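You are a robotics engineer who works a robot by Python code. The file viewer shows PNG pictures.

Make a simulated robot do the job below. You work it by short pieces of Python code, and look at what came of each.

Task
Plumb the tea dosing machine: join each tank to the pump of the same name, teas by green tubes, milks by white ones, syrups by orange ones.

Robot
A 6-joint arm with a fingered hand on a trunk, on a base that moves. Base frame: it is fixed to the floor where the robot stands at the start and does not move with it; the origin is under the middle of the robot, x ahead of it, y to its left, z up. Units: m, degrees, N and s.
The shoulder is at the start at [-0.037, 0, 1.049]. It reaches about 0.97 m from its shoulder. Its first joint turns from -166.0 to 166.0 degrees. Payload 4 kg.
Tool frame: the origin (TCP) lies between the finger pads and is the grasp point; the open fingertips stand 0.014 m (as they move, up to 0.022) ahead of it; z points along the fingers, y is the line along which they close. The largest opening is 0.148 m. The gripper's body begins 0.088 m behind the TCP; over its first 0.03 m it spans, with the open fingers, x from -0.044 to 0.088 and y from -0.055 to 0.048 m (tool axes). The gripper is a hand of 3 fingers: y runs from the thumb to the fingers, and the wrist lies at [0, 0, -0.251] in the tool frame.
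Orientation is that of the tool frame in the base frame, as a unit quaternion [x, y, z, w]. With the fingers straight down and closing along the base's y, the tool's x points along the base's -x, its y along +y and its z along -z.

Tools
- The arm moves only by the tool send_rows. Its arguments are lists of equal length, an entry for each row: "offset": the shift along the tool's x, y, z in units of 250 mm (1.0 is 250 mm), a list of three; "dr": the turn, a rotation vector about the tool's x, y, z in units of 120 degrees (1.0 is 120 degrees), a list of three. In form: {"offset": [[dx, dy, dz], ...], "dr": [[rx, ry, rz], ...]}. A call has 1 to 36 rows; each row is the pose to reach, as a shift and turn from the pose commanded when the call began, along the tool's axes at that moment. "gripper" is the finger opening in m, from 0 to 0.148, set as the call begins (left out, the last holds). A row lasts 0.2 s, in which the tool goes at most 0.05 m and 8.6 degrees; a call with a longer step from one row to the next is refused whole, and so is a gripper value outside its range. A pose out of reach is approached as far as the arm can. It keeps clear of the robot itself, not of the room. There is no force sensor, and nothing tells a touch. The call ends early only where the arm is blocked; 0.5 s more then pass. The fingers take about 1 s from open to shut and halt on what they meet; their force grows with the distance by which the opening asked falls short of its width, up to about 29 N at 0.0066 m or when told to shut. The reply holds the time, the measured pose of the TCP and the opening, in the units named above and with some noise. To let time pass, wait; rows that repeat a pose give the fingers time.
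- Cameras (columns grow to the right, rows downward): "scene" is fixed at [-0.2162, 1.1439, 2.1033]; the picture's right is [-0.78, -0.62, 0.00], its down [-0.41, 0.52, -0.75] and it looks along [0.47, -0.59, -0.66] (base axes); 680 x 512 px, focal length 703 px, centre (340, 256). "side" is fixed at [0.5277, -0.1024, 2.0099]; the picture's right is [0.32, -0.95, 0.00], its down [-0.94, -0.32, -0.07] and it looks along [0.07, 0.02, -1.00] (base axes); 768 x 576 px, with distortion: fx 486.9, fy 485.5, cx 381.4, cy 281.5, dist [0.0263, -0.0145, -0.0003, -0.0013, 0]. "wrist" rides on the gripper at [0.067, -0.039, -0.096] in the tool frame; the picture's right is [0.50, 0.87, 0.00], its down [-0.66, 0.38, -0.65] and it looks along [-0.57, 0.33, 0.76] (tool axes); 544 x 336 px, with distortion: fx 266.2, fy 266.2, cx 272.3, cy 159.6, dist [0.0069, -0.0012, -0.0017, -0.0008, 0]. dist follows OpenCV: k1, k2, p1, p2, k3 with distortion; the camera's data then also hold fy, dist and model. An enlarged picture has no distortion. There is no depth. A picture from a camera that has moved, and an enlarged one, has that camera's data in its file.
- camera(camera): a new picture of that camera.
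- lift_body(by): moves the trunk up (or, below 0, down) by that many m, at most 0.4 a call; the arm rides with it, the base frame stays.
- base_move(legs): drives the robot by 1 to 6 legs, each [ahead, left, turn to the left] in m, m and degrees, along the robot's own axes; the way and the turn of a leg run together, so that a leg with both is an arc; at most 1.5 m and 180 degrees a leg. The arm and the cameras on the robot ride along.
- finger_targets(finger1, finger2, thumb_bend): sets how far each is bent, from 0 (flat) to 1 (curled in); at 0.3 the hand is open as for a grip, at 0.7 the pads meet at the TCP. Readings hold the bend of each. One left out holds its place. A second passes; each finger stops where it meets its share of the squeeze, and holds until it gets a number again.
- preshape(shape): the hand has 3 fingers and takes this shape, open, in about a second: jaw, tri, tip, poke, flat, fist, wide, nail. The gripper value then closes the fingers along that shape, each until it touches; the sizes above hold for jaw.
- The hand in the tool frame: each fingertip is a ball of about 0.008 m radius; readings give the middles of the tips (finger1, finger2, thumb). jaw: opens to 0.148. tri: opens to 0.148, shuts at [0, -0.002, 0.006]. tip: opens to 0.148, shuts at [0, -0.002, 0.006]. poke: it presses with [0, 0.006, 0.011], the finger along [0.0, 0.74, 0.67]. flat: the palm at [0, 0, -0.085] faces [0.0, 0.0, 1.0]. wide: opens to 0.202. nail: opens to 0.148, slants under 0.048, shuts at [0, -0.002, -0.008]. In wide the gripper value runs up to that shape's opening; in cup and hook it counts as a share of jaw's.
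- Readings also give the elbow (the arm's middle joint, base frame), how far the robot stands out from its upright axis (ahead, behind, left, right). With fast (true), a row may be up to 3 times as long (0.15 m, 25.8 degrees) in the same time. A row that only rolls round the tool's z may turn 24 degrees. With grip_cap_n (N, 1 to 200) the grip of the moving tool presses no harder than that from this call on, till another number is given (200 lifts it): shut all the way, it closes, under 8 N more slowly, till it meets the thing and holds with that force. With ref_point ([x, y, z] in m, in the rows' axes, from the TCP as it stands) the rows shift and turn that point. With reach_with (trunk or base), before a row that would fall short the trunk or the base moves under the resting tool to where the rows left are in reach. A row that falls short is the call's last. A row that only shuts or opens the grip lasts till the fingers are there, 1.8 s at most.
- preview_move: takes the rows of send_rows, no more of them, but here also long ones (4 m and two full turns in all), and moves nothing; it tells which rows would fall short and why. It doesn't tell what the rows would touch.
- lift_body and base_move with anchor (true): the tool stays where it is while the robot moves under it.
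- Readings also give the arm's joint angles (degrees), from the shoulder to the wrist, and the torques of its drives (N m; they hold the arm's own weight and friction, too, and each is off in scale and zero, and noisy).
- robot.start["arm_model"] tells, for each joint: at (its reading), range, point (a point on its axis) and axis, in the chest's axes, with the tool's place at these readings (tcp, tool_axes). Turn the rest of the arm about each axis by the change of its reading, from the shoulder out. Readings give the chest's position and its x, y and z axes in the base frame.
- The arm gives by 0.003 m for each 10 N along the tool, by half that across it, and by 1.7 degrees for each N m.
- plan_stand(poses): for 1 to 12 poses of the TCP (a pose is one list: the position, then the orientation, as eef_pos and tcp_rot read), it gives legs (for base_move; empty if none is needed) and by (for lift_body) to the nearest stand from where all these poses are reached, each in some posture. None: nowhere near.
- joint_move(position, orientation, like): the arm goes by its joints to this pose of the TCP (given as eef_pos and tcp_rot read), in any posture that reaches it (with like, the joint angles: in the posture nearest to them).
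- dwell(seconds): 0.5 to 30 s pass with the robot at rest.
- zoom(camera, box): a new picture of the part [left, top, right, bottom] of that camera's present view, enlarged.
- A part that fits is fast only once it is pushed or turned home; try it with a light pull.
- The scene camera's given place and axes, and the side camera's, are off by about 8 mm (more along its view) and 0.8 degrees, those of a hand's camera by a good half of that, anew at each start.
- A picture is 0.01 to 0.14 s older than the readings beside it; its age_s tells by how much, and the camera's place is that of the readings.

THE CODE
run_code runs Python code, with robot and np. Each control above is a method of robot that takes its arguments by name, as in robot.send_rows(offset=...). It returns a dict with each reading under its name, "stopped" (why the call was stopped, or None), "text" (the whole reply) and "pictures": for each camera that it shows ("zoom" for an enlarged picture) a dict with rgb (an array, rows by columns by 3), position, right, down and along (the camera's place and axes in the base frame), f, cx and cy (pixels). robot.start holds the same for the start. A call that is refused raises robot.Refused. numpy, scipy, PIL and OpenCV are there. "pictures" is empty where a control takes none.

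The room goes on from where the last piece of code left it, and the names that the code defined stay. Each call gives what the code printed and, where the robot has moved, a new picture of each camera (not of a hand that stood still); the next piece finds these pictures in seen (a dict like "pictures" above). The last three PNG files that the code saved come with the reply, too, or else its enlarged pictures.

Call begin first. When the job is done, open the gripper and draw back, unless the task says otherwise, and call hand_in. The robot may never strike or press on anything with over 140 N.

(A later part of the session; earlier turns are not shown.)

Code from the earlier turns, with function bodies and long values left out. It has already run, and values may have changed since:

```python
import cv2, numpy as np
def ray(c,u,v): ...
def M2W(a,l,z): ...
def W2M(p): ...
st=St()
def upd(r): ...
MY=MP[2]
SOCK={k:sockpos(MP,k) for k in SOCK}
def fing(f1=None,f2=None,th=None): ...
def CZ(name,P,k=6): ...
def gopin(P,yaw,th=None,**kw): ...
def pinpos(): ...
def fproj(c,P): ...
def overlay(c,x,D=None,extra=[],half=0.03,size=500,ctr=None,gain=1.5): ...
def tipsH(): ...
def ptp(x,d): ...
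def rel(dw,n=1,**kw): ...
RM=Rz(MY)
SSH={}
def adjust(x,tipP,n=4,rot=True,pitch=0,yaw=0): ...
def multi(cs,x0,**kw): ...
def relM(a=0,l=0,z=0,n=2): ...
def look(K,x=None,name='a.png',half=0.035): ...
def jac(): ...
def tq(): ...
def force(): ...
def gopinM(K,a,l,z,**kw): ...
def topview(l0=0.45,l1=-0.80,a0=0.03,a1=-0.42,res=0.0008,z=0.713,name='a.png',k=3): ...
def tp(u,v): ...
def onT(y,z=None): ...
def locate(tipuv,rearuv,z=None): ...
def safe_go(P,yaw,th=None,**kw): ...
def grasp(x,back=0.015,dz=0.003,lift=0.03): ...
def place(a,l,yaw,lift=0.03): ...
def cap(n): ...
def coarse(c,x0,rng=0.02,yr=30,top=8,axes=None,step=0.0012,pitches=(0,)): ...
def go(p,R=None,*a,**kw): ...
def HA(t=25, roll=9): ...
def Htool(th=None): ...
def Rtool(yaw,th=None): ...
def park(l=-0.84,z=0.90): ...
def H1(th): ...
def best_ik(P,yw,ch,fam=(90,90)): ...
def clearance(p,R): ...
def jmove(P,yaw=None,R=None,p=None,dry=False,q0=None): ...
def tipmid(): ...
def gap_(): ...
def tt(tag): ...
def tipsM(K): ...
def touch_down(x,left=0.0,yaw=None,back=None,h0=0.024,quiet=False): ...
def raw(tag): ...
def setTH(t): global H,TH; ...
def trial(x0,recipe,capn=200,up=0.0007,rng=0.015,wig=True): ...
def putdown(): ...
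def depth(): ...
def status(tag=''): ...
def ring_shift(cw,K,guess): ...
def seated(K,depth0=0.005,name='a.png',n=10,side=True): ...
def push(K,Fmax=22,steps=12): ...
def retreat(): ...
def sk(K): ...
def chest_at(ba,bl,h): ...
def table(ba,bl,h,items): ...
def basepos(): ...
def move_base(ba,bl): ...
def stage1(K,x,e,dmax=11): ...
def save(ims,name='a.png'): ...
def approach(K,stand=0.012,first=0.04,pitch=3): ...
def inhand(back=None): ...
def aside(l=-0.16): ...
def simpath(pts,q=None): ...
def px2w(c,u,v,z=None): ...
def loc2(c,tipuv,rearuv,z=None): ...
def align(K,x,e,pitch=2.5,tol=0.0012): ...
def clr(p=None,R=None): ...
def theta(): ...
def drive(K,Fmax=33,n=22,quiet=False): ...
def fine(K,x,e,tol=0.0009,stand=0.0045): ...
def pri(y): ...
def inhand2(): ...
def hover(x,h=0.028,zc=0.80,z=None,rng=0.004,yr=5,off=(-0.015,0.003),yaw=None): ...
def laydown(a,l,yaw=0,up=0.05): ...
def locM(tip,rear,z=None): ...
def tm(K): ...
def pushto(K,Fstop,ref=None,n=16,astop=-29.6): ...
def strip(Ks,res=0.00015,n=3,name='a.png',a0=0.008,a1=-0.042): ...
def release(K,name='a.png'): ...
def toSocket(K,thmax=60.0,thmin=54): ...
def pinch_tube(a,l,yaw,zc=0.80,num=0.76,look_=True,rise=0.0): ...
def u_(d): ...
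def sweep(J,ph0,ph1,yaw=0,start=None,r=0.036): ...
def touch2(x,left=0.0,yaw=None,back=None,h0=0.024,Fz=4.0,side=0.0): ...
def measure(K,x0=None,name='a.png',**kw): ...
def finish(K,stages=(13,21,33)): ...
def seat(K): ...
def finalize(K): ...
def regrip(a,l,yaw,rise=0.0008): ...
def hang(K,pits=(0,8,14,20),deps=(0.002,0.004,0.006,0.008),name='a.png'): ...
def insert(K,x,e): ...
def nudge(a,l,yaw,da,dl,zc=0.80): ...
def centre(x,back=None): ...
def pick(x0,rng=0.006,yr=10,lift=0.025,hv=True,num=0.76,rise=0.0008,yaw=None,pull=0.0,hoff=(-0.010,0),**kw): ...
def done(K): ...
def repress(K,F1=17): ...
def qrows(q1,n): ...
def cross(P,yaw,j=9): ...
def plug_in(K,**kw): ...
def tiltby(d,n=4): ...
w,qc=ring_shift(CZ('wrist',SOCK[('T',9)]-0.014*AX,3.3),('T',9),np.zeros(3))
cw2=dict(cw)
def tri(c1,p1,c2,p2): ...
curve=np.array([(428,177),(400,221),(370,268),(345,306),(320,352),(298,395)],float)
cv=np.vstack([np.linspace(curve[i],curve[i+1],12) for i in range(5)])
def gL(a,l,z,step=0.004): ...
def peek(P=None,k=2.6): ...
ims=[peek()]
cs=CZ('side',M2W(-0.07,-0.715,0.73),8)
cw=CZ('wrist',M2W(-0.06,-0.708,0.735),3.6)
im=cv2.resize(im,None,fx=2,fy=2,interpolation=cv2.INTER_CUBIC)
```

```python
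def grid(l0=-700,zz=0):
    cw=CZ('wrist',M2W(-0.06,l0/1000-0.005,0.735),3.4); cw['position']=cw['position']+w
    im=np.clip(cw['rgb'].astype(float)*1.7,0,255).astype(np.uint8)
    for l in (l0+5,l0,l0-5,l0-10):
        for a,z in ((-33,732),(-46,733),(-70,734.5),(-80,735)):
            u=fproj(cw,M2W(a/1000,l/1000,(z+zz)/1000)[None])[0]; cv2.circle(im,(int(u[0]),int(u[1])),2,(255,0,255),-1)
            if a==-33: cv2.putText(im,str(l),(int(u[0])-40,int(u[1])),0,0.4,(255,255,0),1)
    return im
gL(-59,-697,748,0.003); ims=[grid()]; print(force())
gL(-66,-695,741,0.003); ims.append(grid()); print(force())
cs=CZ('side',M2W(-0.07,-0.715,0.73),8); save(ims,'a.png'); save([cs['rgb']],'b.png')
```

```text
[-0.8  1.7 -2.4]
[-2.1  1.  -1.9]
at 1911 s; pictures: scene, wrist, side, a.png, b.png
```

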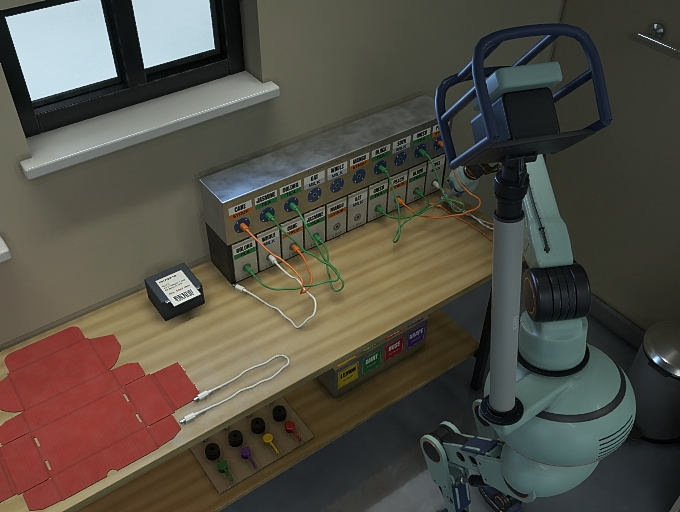

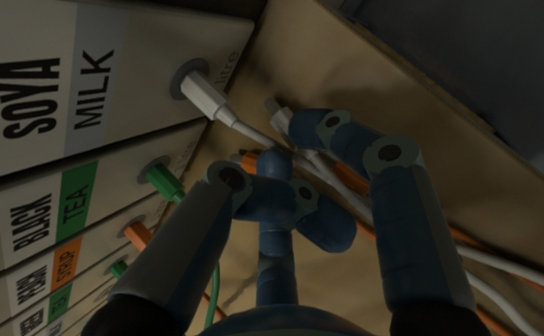

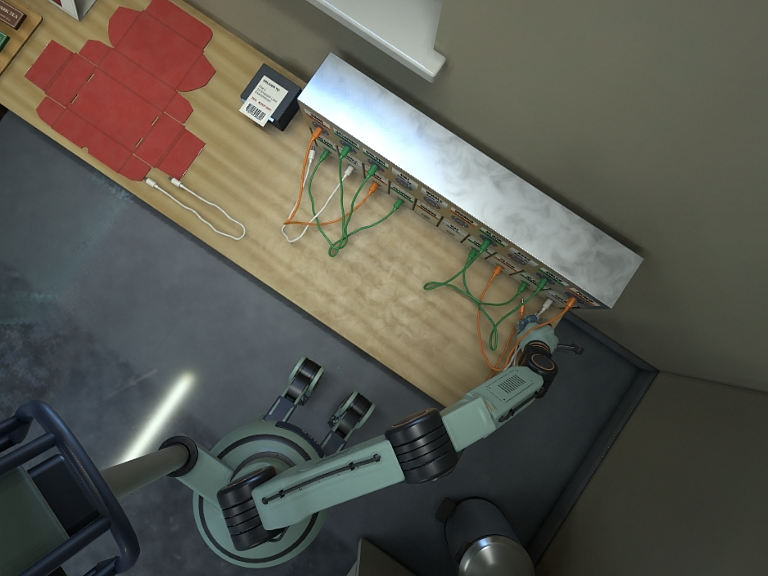

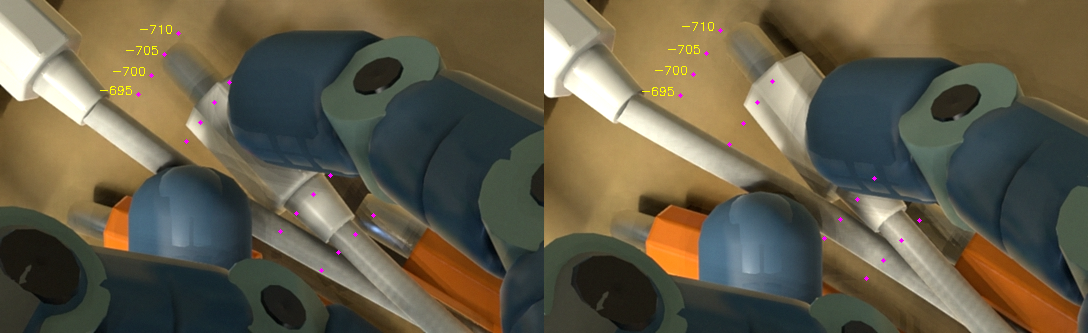

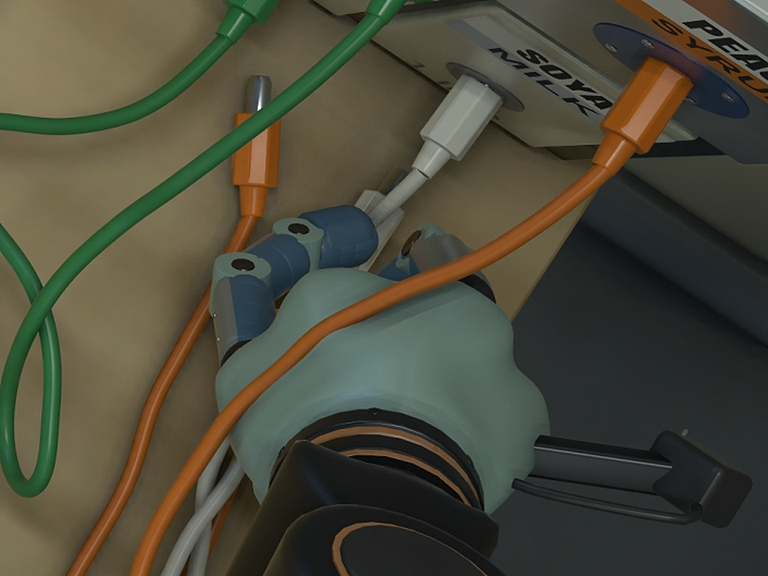

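```python
gL(-66,-699,756,0.004); gL(-72,-725,768,0.006); gopin(M2W(-0.11,-0.80,0.775),MY,step=0.01); upd(robot.dwell(seconds=0.5))
cw=CZ('wrist',M2W(-0.11,-0.712,0.73),1.8); cs=CZ('side',M2W(-0.12,-0.715,0.73),6); cs['position']=cs['position']+SSH[('T',9)]
save([cv2.resize(np.clip(cw['rgb']*1.5,0,255).astype(np.uint8),None,fx=2,fy=2,interpolation=cv2.INTER_CUBIC)],'a.png'); save([cs['rgb']],'b.png')
```

```text
at 1916 s; pictures: scene, wrist, side, a.png, b.png
```

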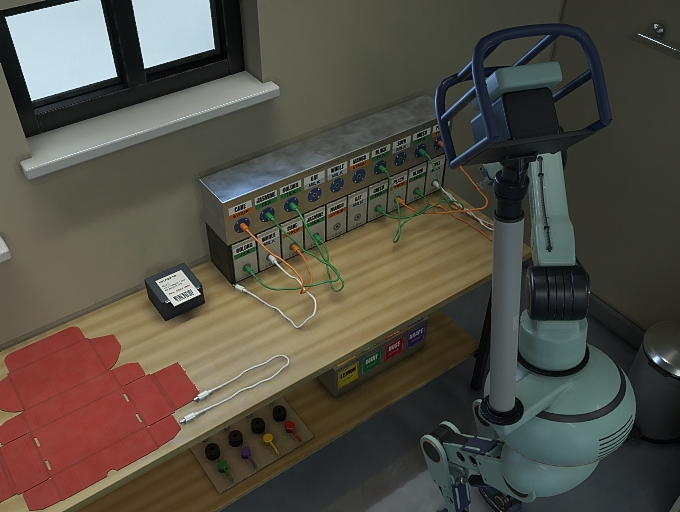

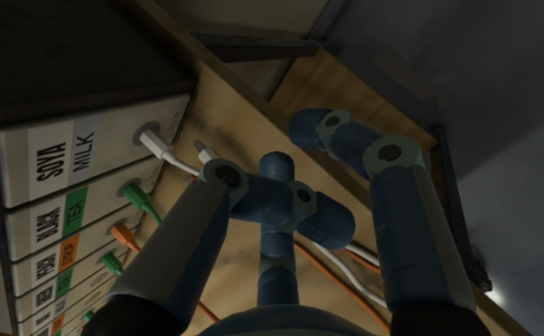

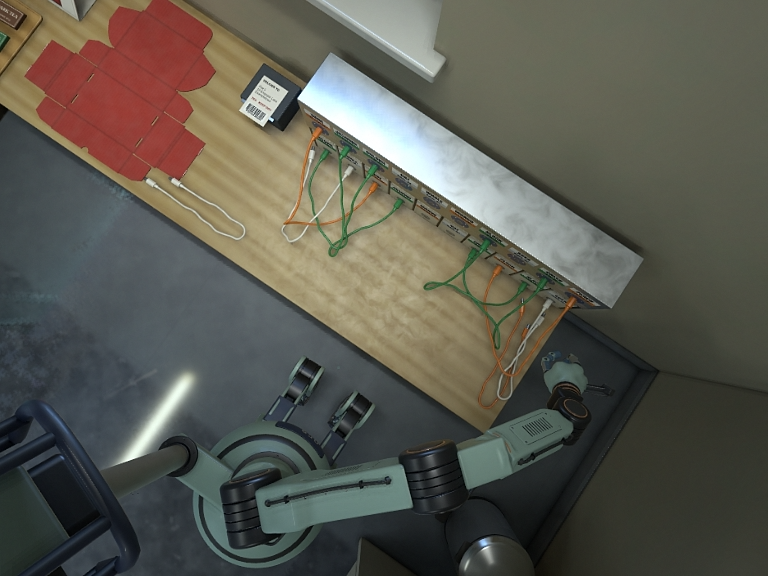

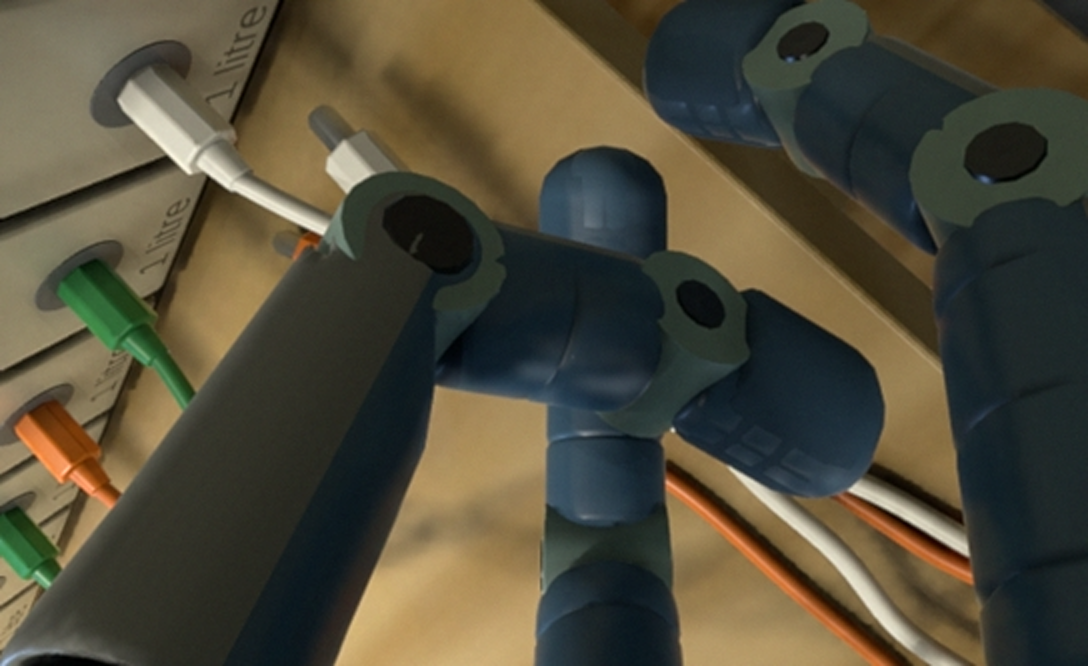

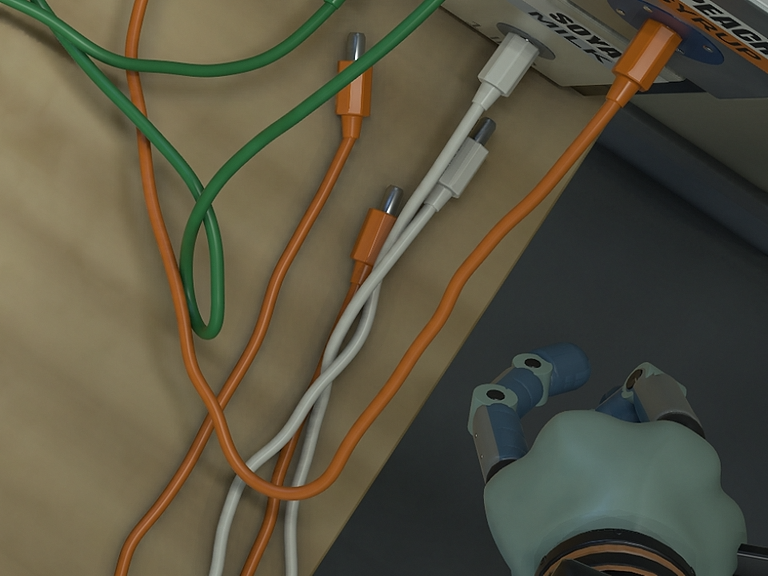

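```python
gopin(M2W(-0.165,-0.80,0.765),MY,step=0.01); gopin(M2W(-0.165,-0.752,0.762),MY,step=0.008); upd(robot.dwell(seconds=0.5))
cw=CZ('wrist',M2W(-0.105,-0.712,0.728),2.6); cw['position']=cw['position']+w
cs=CZ('side',M2W(-0.11,-0.715,0.73),8); cs['position']=cs['position']+SSH[('T',9)]
save([cv2.resize(np.clip(cw['rgb']*1.5,0,255).astype(np.uint8),None,fx=2,fy=2,interpolation=cv2.INTER_CUBIC)],'a.png'); save([cs['rgb']],'b.png')
```

```text
at 1920 s; pictures: scene, wrist, side, a.png, b.png
```

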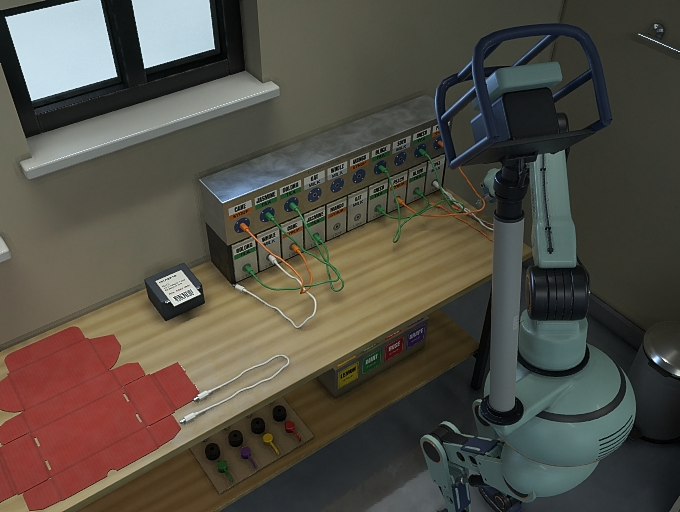

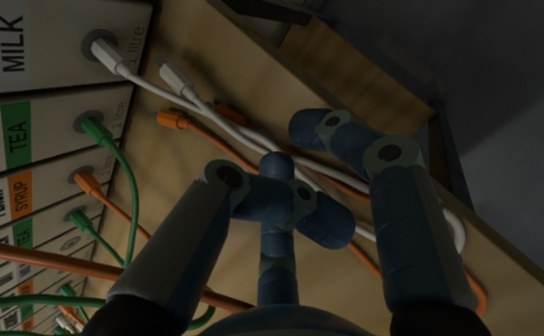

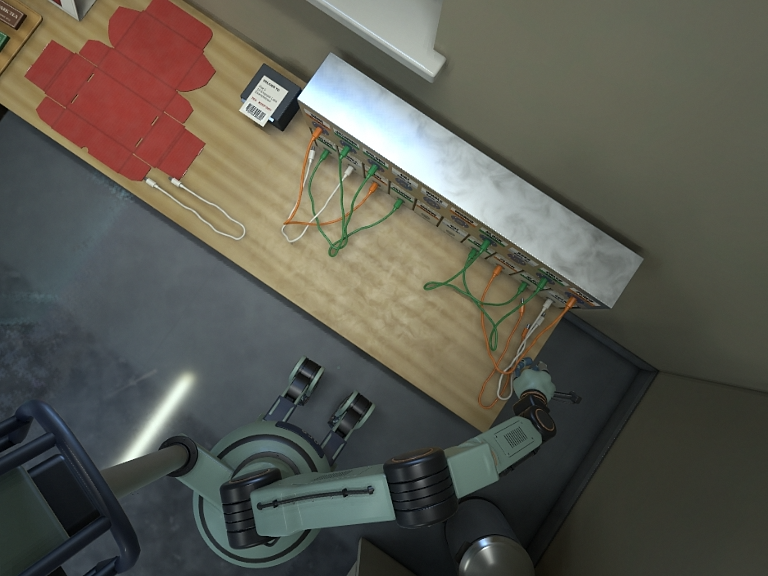

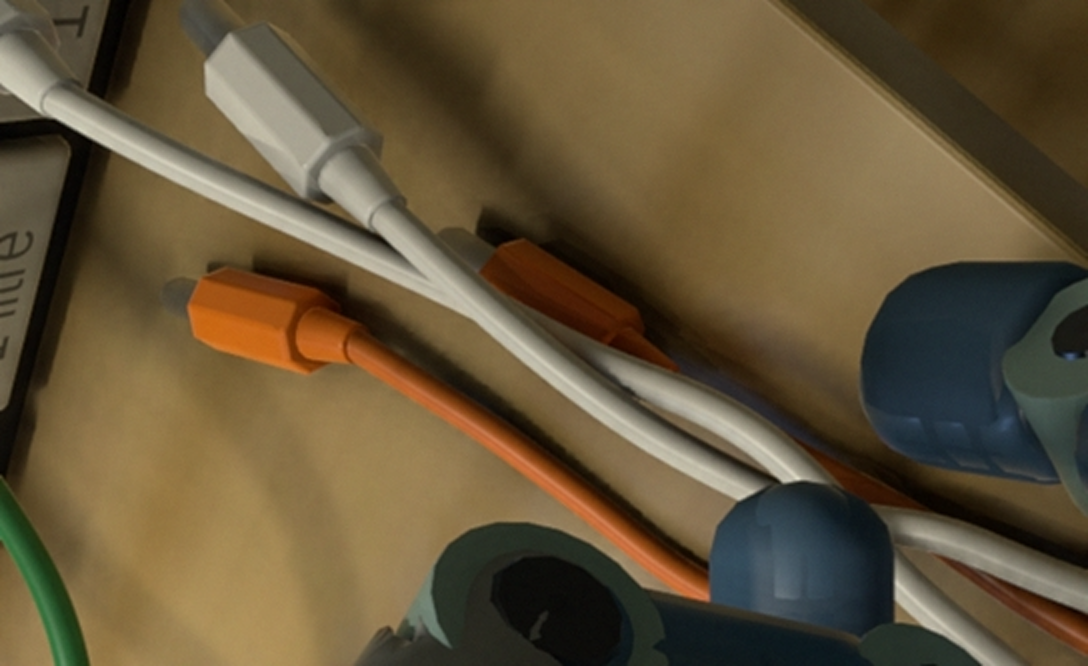

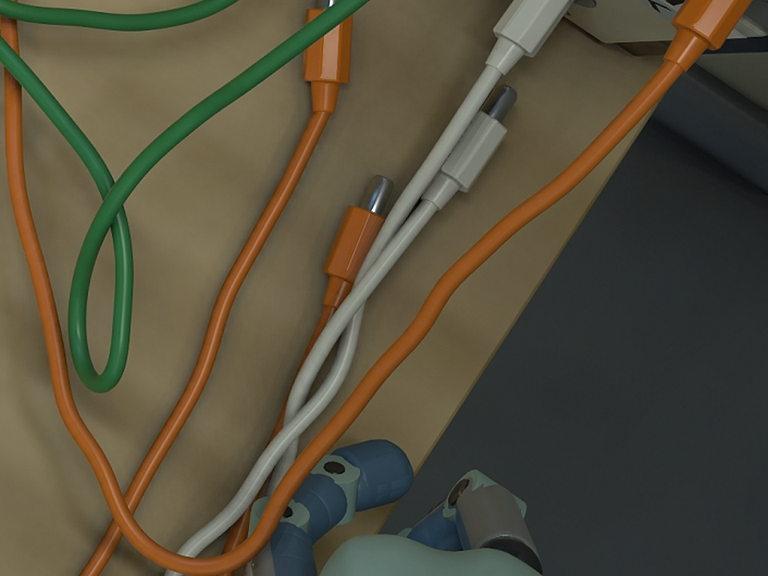

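```python
def tricurve(cw,pw,cs,ps,sc=2):
    ps=np.array(ps,float); cv=np.vstack([np.linspace(ps[i],ps[i+1],14) for i in range(len(ps)-1)]); out=[]
    for p1 in pw:
        P,e=min((tri(cw,np.array(p1)/sc,cs,p2) for p2 in cv),key=lambda t:t[1]); print((W2M(P)*1000).round(1),round(e*1000,1)); out.append(P)
    return out
print('free'); tricurve(cw,[(388,216),(440,268),(500,318),(570,375),(650,435),(740,480)],cs,[(437,196),(431,204),(400,242),(370,280),(335,325),(308,365),(293,400),(290,440)])
print('T9'); tricurve(cw,[(250,198),(330,235),(410,270),(540,325),(600,358),(660,385),(730,420),(790,470)],cs,[(470,105),(430,168),(400,215),(378,255),(358,305),(350,345),(335,380),(300,420),(270,455)]);
print(tri(cw,np.array((195,12))/2,cs,(508,90))[0].shape, W2M(tri(cw,np.array((195,12))/2,cs,(508,90))[0]))
```

```text
free
[ -78.7 -711.8  733.1] 0.1
[ -90.1 -710.9  732.6] 0.6
[-101.1 -710.2  730.6] 0.1
[-113.9 -709.7  728.3] 0.7
[-129.  -709.4  725.3] 0.4
[-143.1 -710.7  719.9] 0.5
T9
[ -61.4 -702.7  741.2] 0.1
[ -73.  -704.2  736.3] 0.1
[ -84.8 -705.8  731.3] 0.3
[-104.3 -709.5  724. ] 0.3
[-115.  -711.9  723. ] 0.2
[-124.8 -715.2  722.2] 0.1
[-137.  -718.9  722.2] 0.4
[-148.2 -719.5  722.1] 0.5
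(3,) [-0.0328 -0.7133  0.7308]
at 1920 s; pictures: none, as the robot has not moved
```

```python
def gP(a,l,z,step=0.005,yaw=0): gopin(M2W(a/1000,l/1000,z/1000)-w,MY+yaw,step=step)
gP(-110,-745,756,0.008); gP(-103,-712,750,0.006); upd(robot.dwell(seconds=0.5)); ims=[peek(M2W(-0.095,-0.71,0.73))]
gP(-103,-710,737,0.004); upd(robot.dwell(seconds=0.5)); print(W2M(pinpos()+w)); st.t0=tq()
e=RM.T@(M2W(-0.103,-0.710,0.7295)-pinpos()-w)*1000; relM(*e,n=3); upd(robot.dwell(seconds=0.5)); print(W2M(pinpos()+w),force()); tt('down')
ims.append(peek(M2W(-0.095,-0.71,0.73))); save([np.clip(i*1.5,0,255).astype(np.uint8) for i in ims])
```

```text
[-0.1038 -0.7099  0.7378]
[-0.1048 -0.7109  0.7283] [-0.3  0.3  0.1]
down [  0.9 -13.3   0.2   1.1  12.5   1.2] gap 25.8 [0.66, 0.66, 1.0]
at 1928 s; pictures: scene, wrist, side, a.png
```

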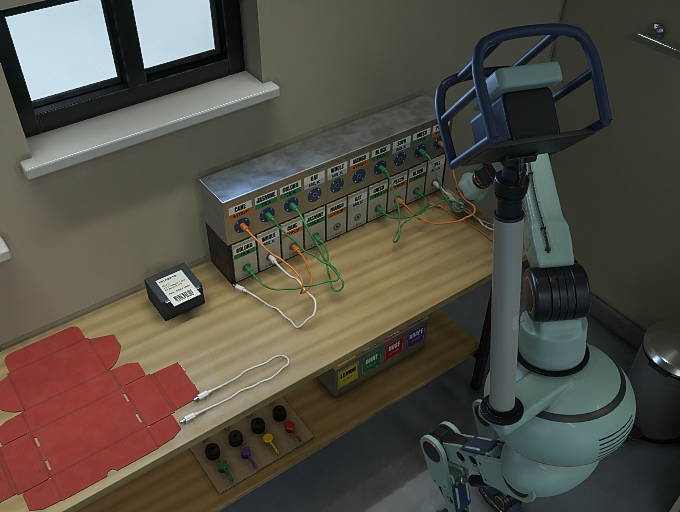

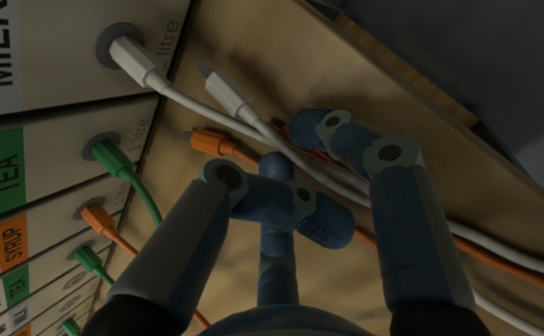

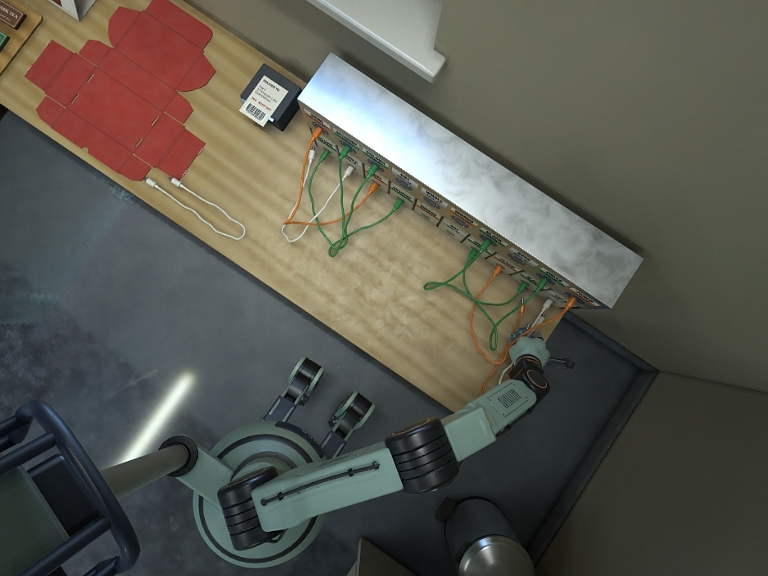

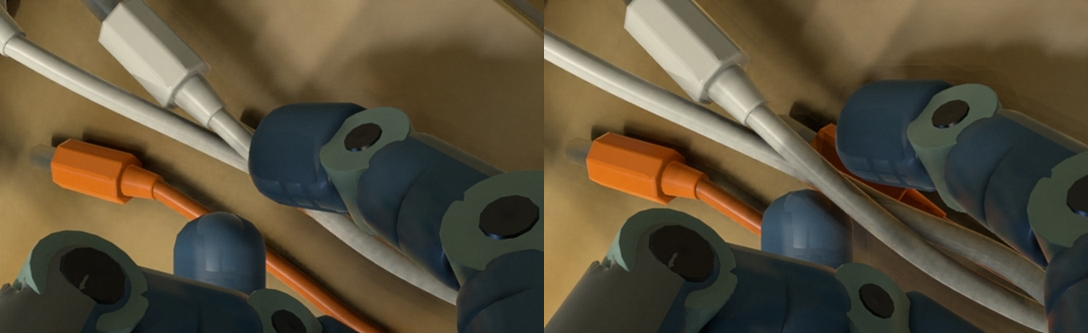

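```python
relM(1.0,0.5,1.5); fing(0.76,0.76); tt('shut'); ims=[peek(M2W(-0.085,-0.715,0.73))]
relM(0,-10,3,n=3); upd(robot.dwell(seconds=0.5)); tt('moved'); print(force()); ims.append(peek(M2W(-0.085,-0.715,0.73)))
save([np.clip(i*1.5,0,255).astype(np.uint8) for i in ims]); cs=CZ('side',M2W(-0.07,-0.715,0.73),8); save([cs['rgb']],'b.png')
```

```text
shut [ 4.5 -8.3  6.3  4.6  7.4  6.2] gap 15.7 [0.71, 0.71, 1.0]
moved [ 5.7 -7.8  6.9  5.4  9.5  7.3] gap 17.3 [0.71, 0.71, 1.0]
[ 0.1 -0.3  0.8]
at 1931 s; pictures: scene, wrist, side, a.png, b.png
```

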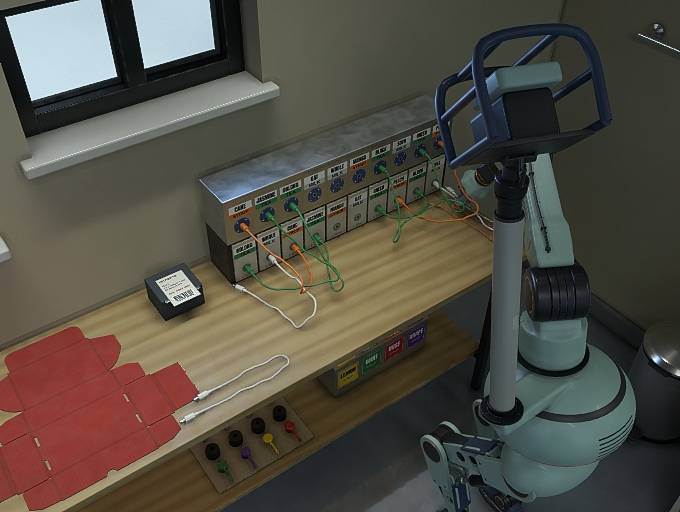

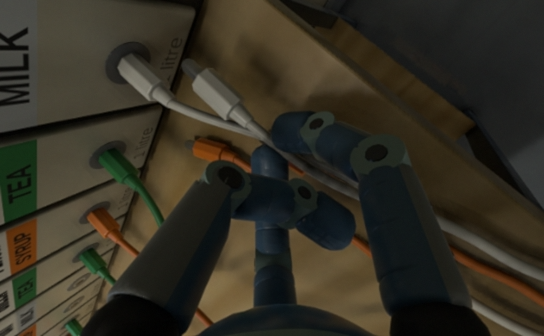

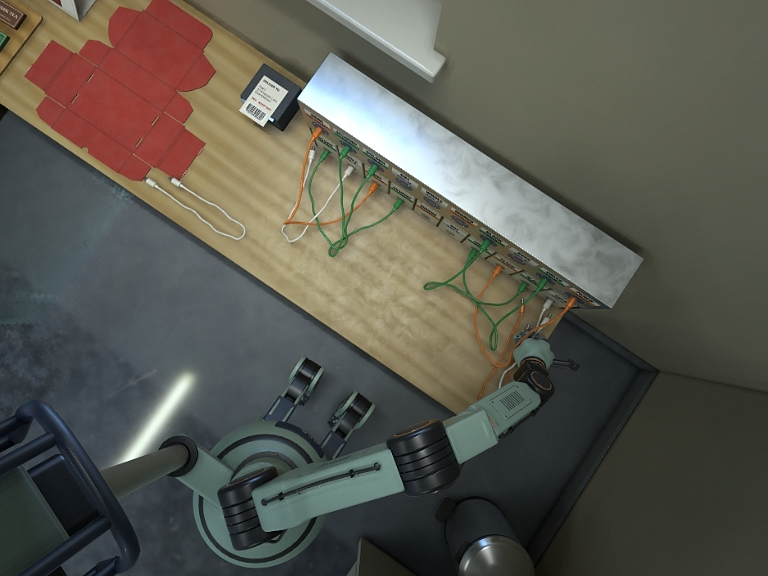

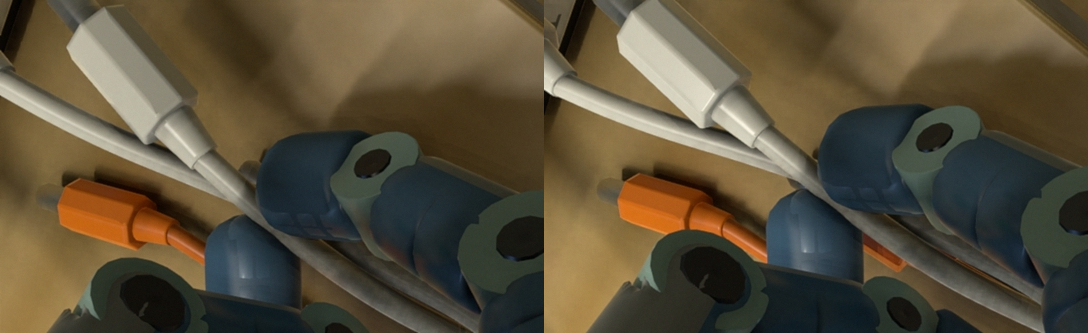

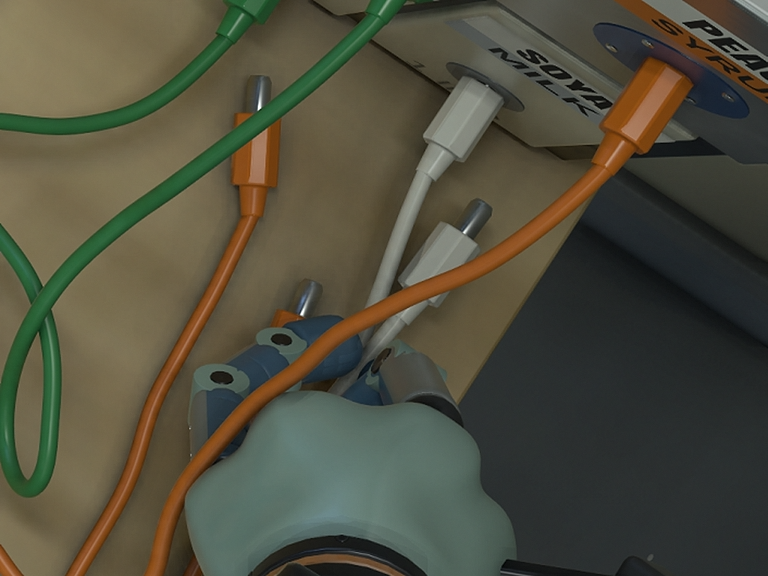

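```python
relM(-2,3,15,n=4); upd(robot.dwell(seconds=0.5)); tt('up'); print(force(),W2M(pinpos())); ims=[peek(M2W(-0.085,-0.715,0.74),2.0)]
save([cv2.resize(np.clip(i*1.5,0,255).astype(np.uint8),None,fx=2,fy=2) for i in ims]); cs=CZ('side',M2W(-0.07,-0.715,0.73),8); save([cs['rgb']],'b.png')
```

```text
up [ 5.7 -7.8  6.9  5.4  9.5  7.3] gap 17.3 [0.71, 0.71, 1.0]
[ 0.9 -0.1  0.6] [-0.1024 -0.7176  0.7493]
at 1933 s; pictures: scene, wrist, side, a.png, b.png
```

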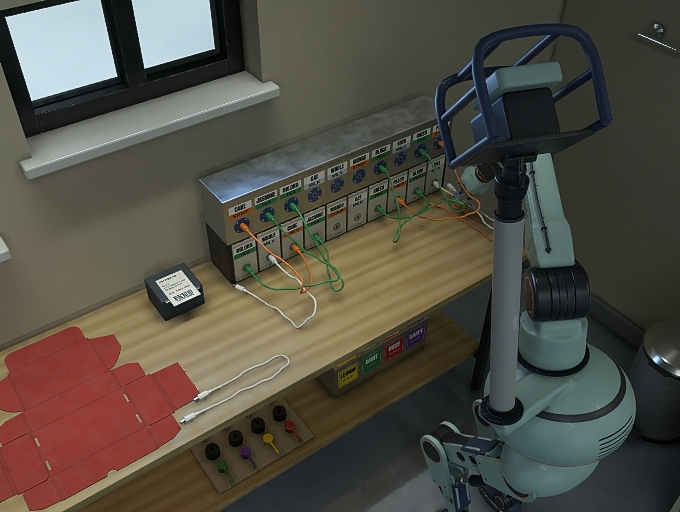

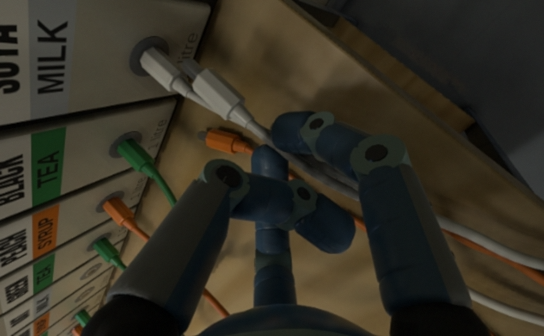

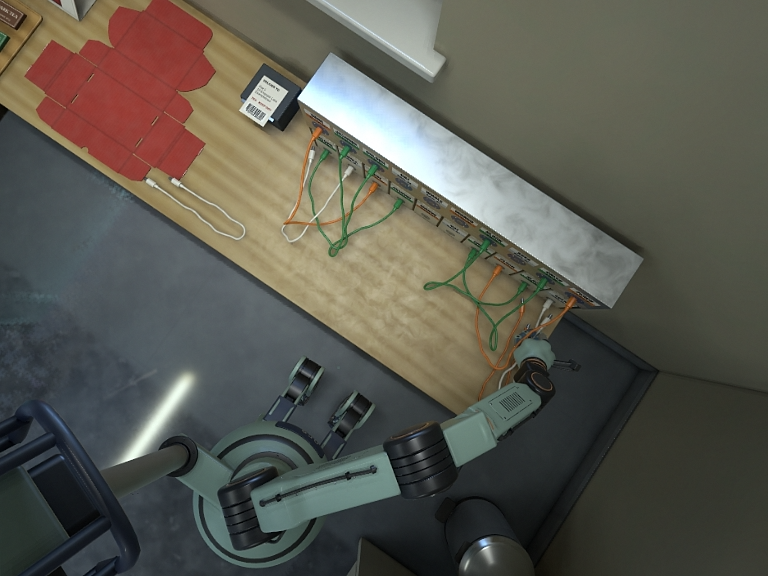

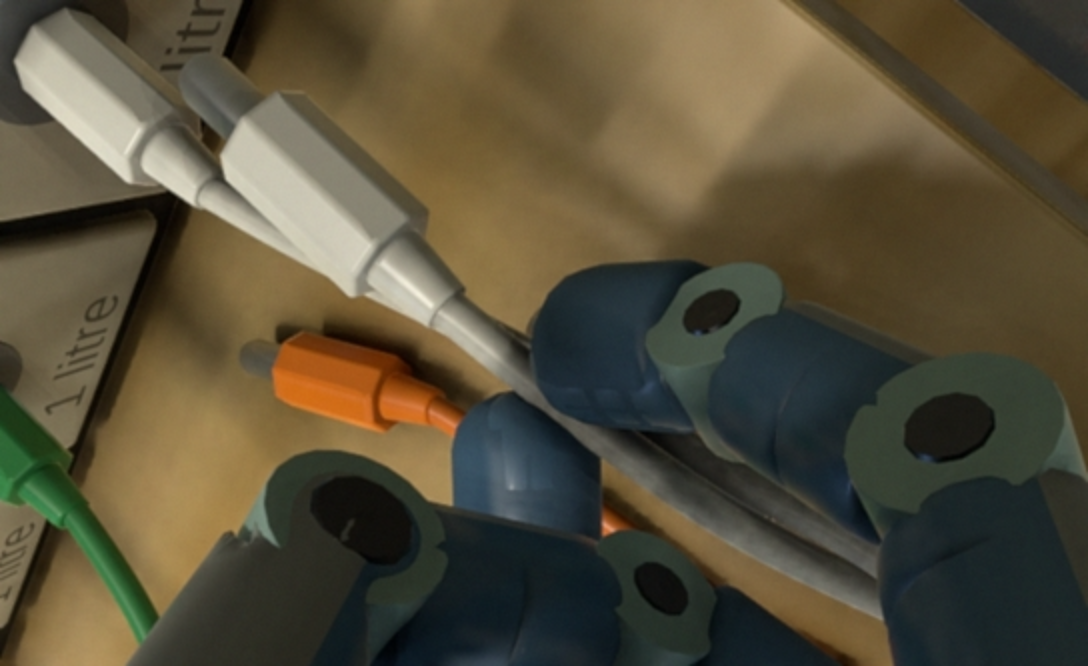

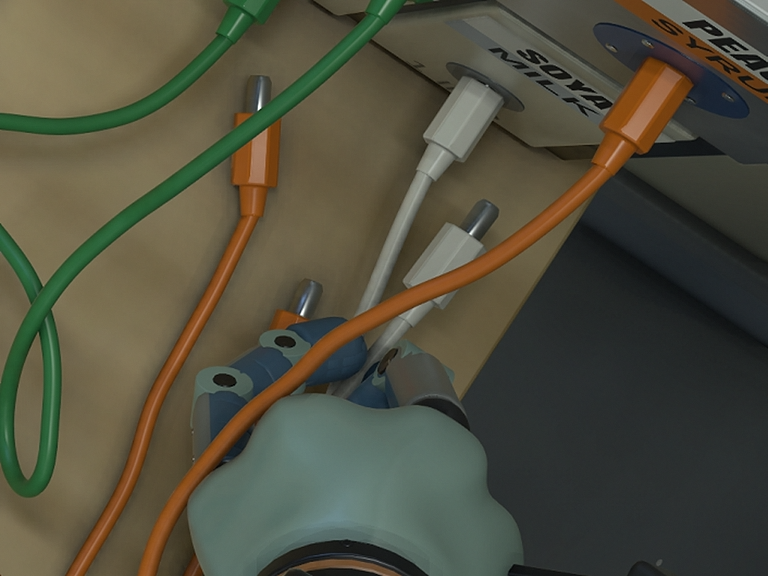

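```python
gP(-104,-738,745,0.005); tt('right'); gP(-104,-739,722,0.005); upd(robot.dwell(seconds=0.5)); tt('low'); print(force(),W2M(pinpos())); ims=[peek(M2W(-0.085,-0.73,0.725),2.0)]
save([cv2.resize(np.clip(i*1.5,0,255).astype(np.uint8),None,fx=2,fy=2) for i in ims]); cs=CZ('side',M2W(-0.07,-0.715,0.73),8); save([cs['rgb']],'b.png')
```

```text
right [ 5.7 -7.8  6.9  5.4  9.5  7.3] gap 17.3 [0.71, 0.71, 1.0]
low [ 5.7 -7.8  6.9  5.4  9.5  7.3] gap 17.3 [0.71, 0.71, 1.0]
[-1.6 -0.4  0.6] [-0.1043 -0.7419  0.7219]
at 1936 s; pictures: scene, wrist, side, a.png, b.png
```

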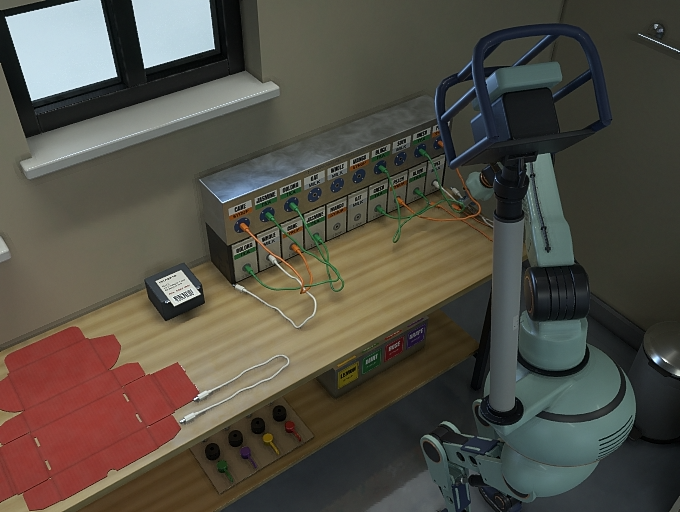

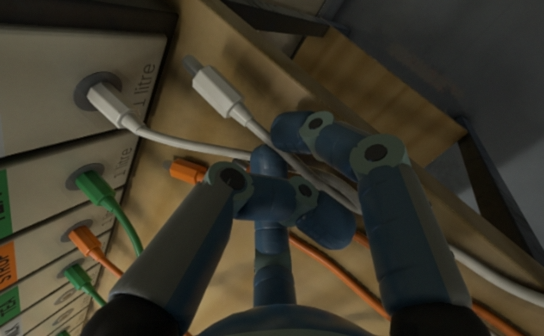

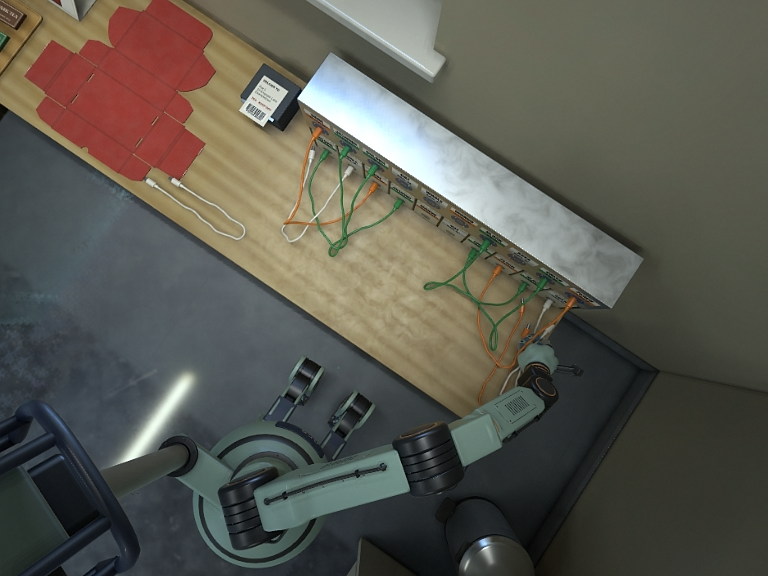

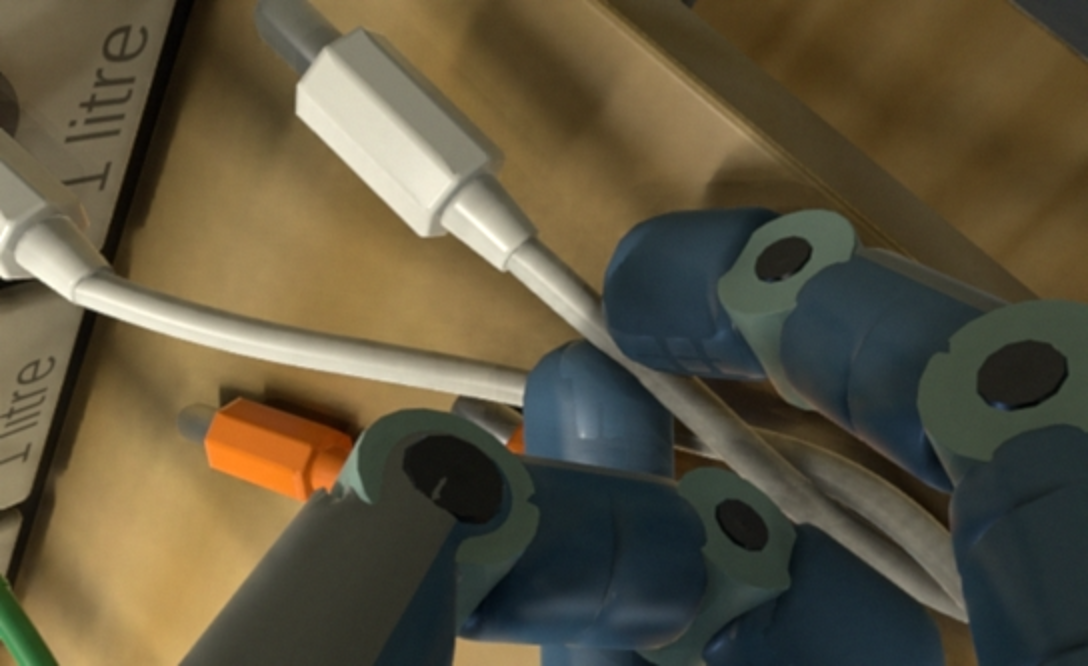

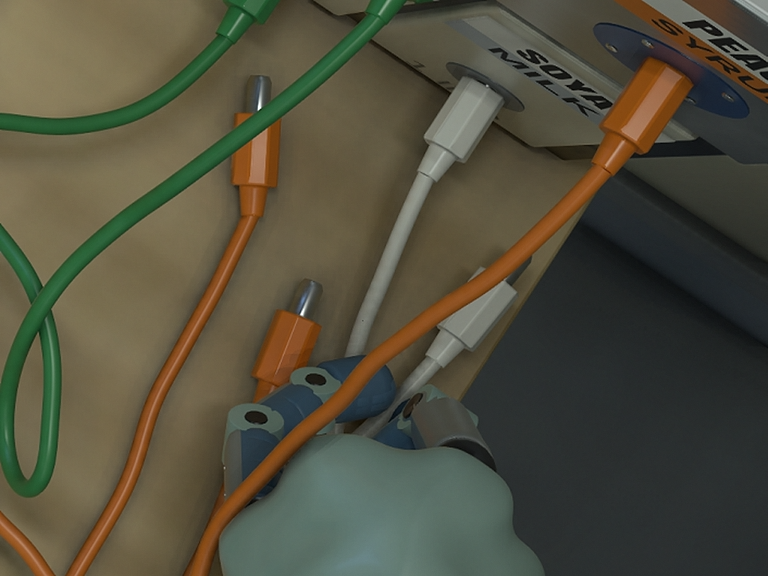

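```python
gP(-104,-736,716.5,0.003); fing(0.675,0.675,1.0); tt('loose'); ims=[peek(M2W(-0.085,-0.73,0.72),2.2)]
gP(-93,-736,715.5,0.003); upd(robot.dwell(seconds=0.5)); tt('slid'); print(force(),W2M(pinpos())); ims.append(peek(M2W(-0.085,-0.73,0.72),2.2))
save([np.clip(i*1.5,0,255).astype(np.uint8) for i in ims]); cs=CZ('side',M2W(-0.07,-0.715,0.73),8); save([cs['rgb']],'b.png')
```

```text
loose [  1.9 -12.4   0.2  -2.3  11.1  -1.5] gap 23.9 [0.67, 0.65, 1.0]
slid [  1.1 -11.9   1.    1.5  12.4   1.9] gap 24.3 [0.67, 0.67, 1.0]
[ 1.1  0.7 -3.2] [-0.0923 -0.7363  0.7132]
at 1942 s; pictures: scene, wrist, side, a.png, b.png
```

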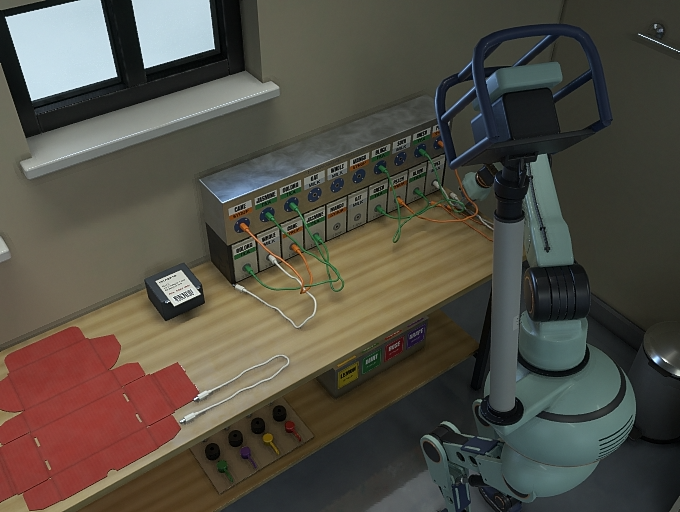

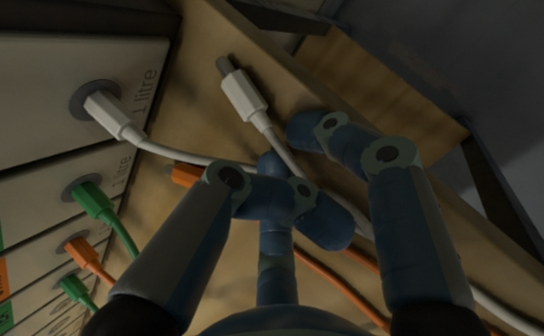

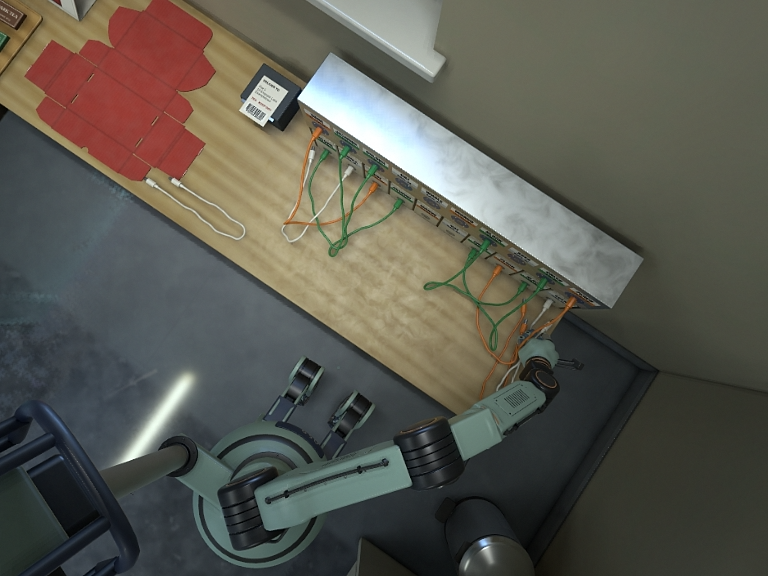

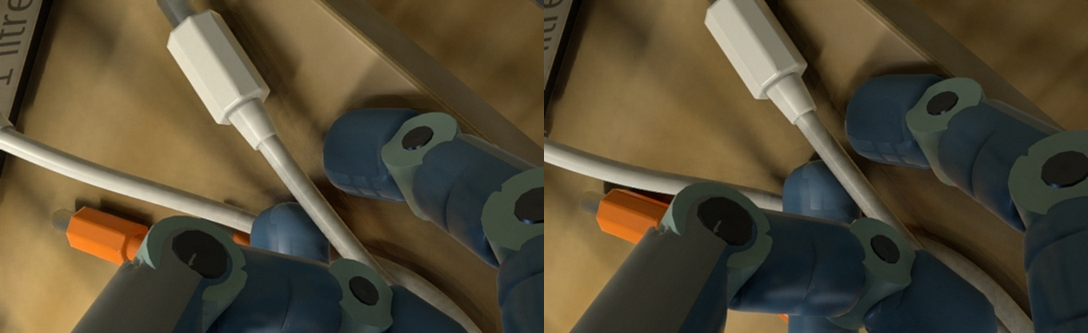

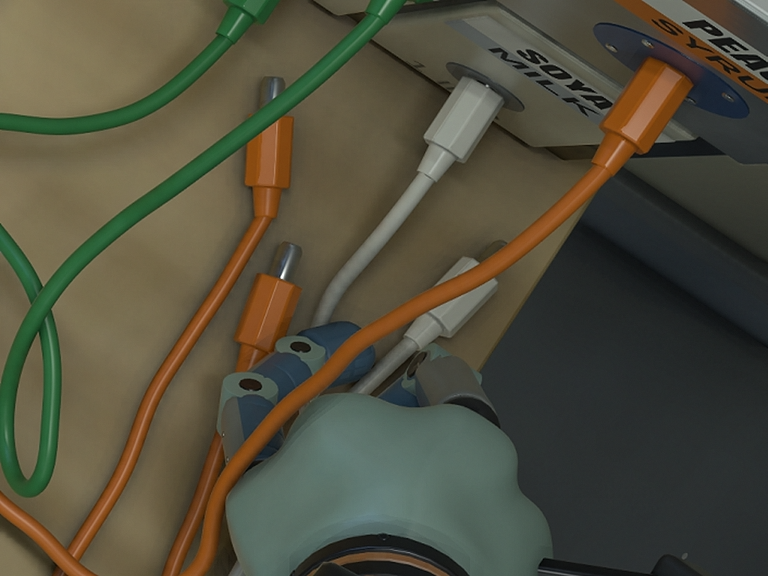

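```python
rel([0,0,0.0012],1); upd(robot.dwell(seconds=0.5))
x0=np.r_[M2W(-0.043,-0.748,0.714),MY-14,0,0]
def fitw(x0,rng=0.006,yr=10,zs=(0.713,0.717,0.721)):
    cw=CZ('wrist',ptp(x0,[-0.008,0,0]),3.2); cw['position']=cw['position']+w
    cs=CZ('side',x0[:3],8); cs['position']=cs['position']+SSH[('T',9)]; best=None
    for z in zs:
        y=x0.copy(); y[2]=z; y,q_=multi([cw],y,prior=lambda v:[(v[2]-z)/4e-4,v[4]/3],starts=coarse(cw,y,rng,yr)+[y])
        y,q_=multi([cw,cs],y,prior=lambda v:[0.0],starts=[y]); sc=sum(a*b*c for a,b,c in q_)
        print(z,(W2M(y[:3])*1000).round(1),(y[3:]-[MY,0,0]).round(1),q_)
        if best is None or sc>best[0]: best=(sc,y,q_)
    y=best[1]; print('cone',(W2M(ptp(y,[-0.03,0,0]))*1000).round(1),'pinch',(W2M(pinpos()+w)*1000).round(1))
    save([overlay(c,y,size=500,half=0.045) for c in (cw,cs)]); return y
y=fitw(x0)
```

```text
0.713 [ -44.  -742.8  713.9] [-11.2  -6.4  54.4] [(65, 0.78, 0.63), (71, 0.61, 0.38)]
0.717 [ -45.5 -744.1  716.5] [-10.8  -8.1  54.9] [(67, 0.9, 0.69), (71, 0.18, 0.19)]
0.721 [ -46.8 -745.1  718.7] [-9.5 -9.5 16.2] [(63, 0.86, 0.67), (65, 0.18, 0.14)]
cone [ -73.2 -737.   717.2] pinch [ -93.7 -735.6  713.3]
at 1943 s; pictures: scene, wrist, side, a.png
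```

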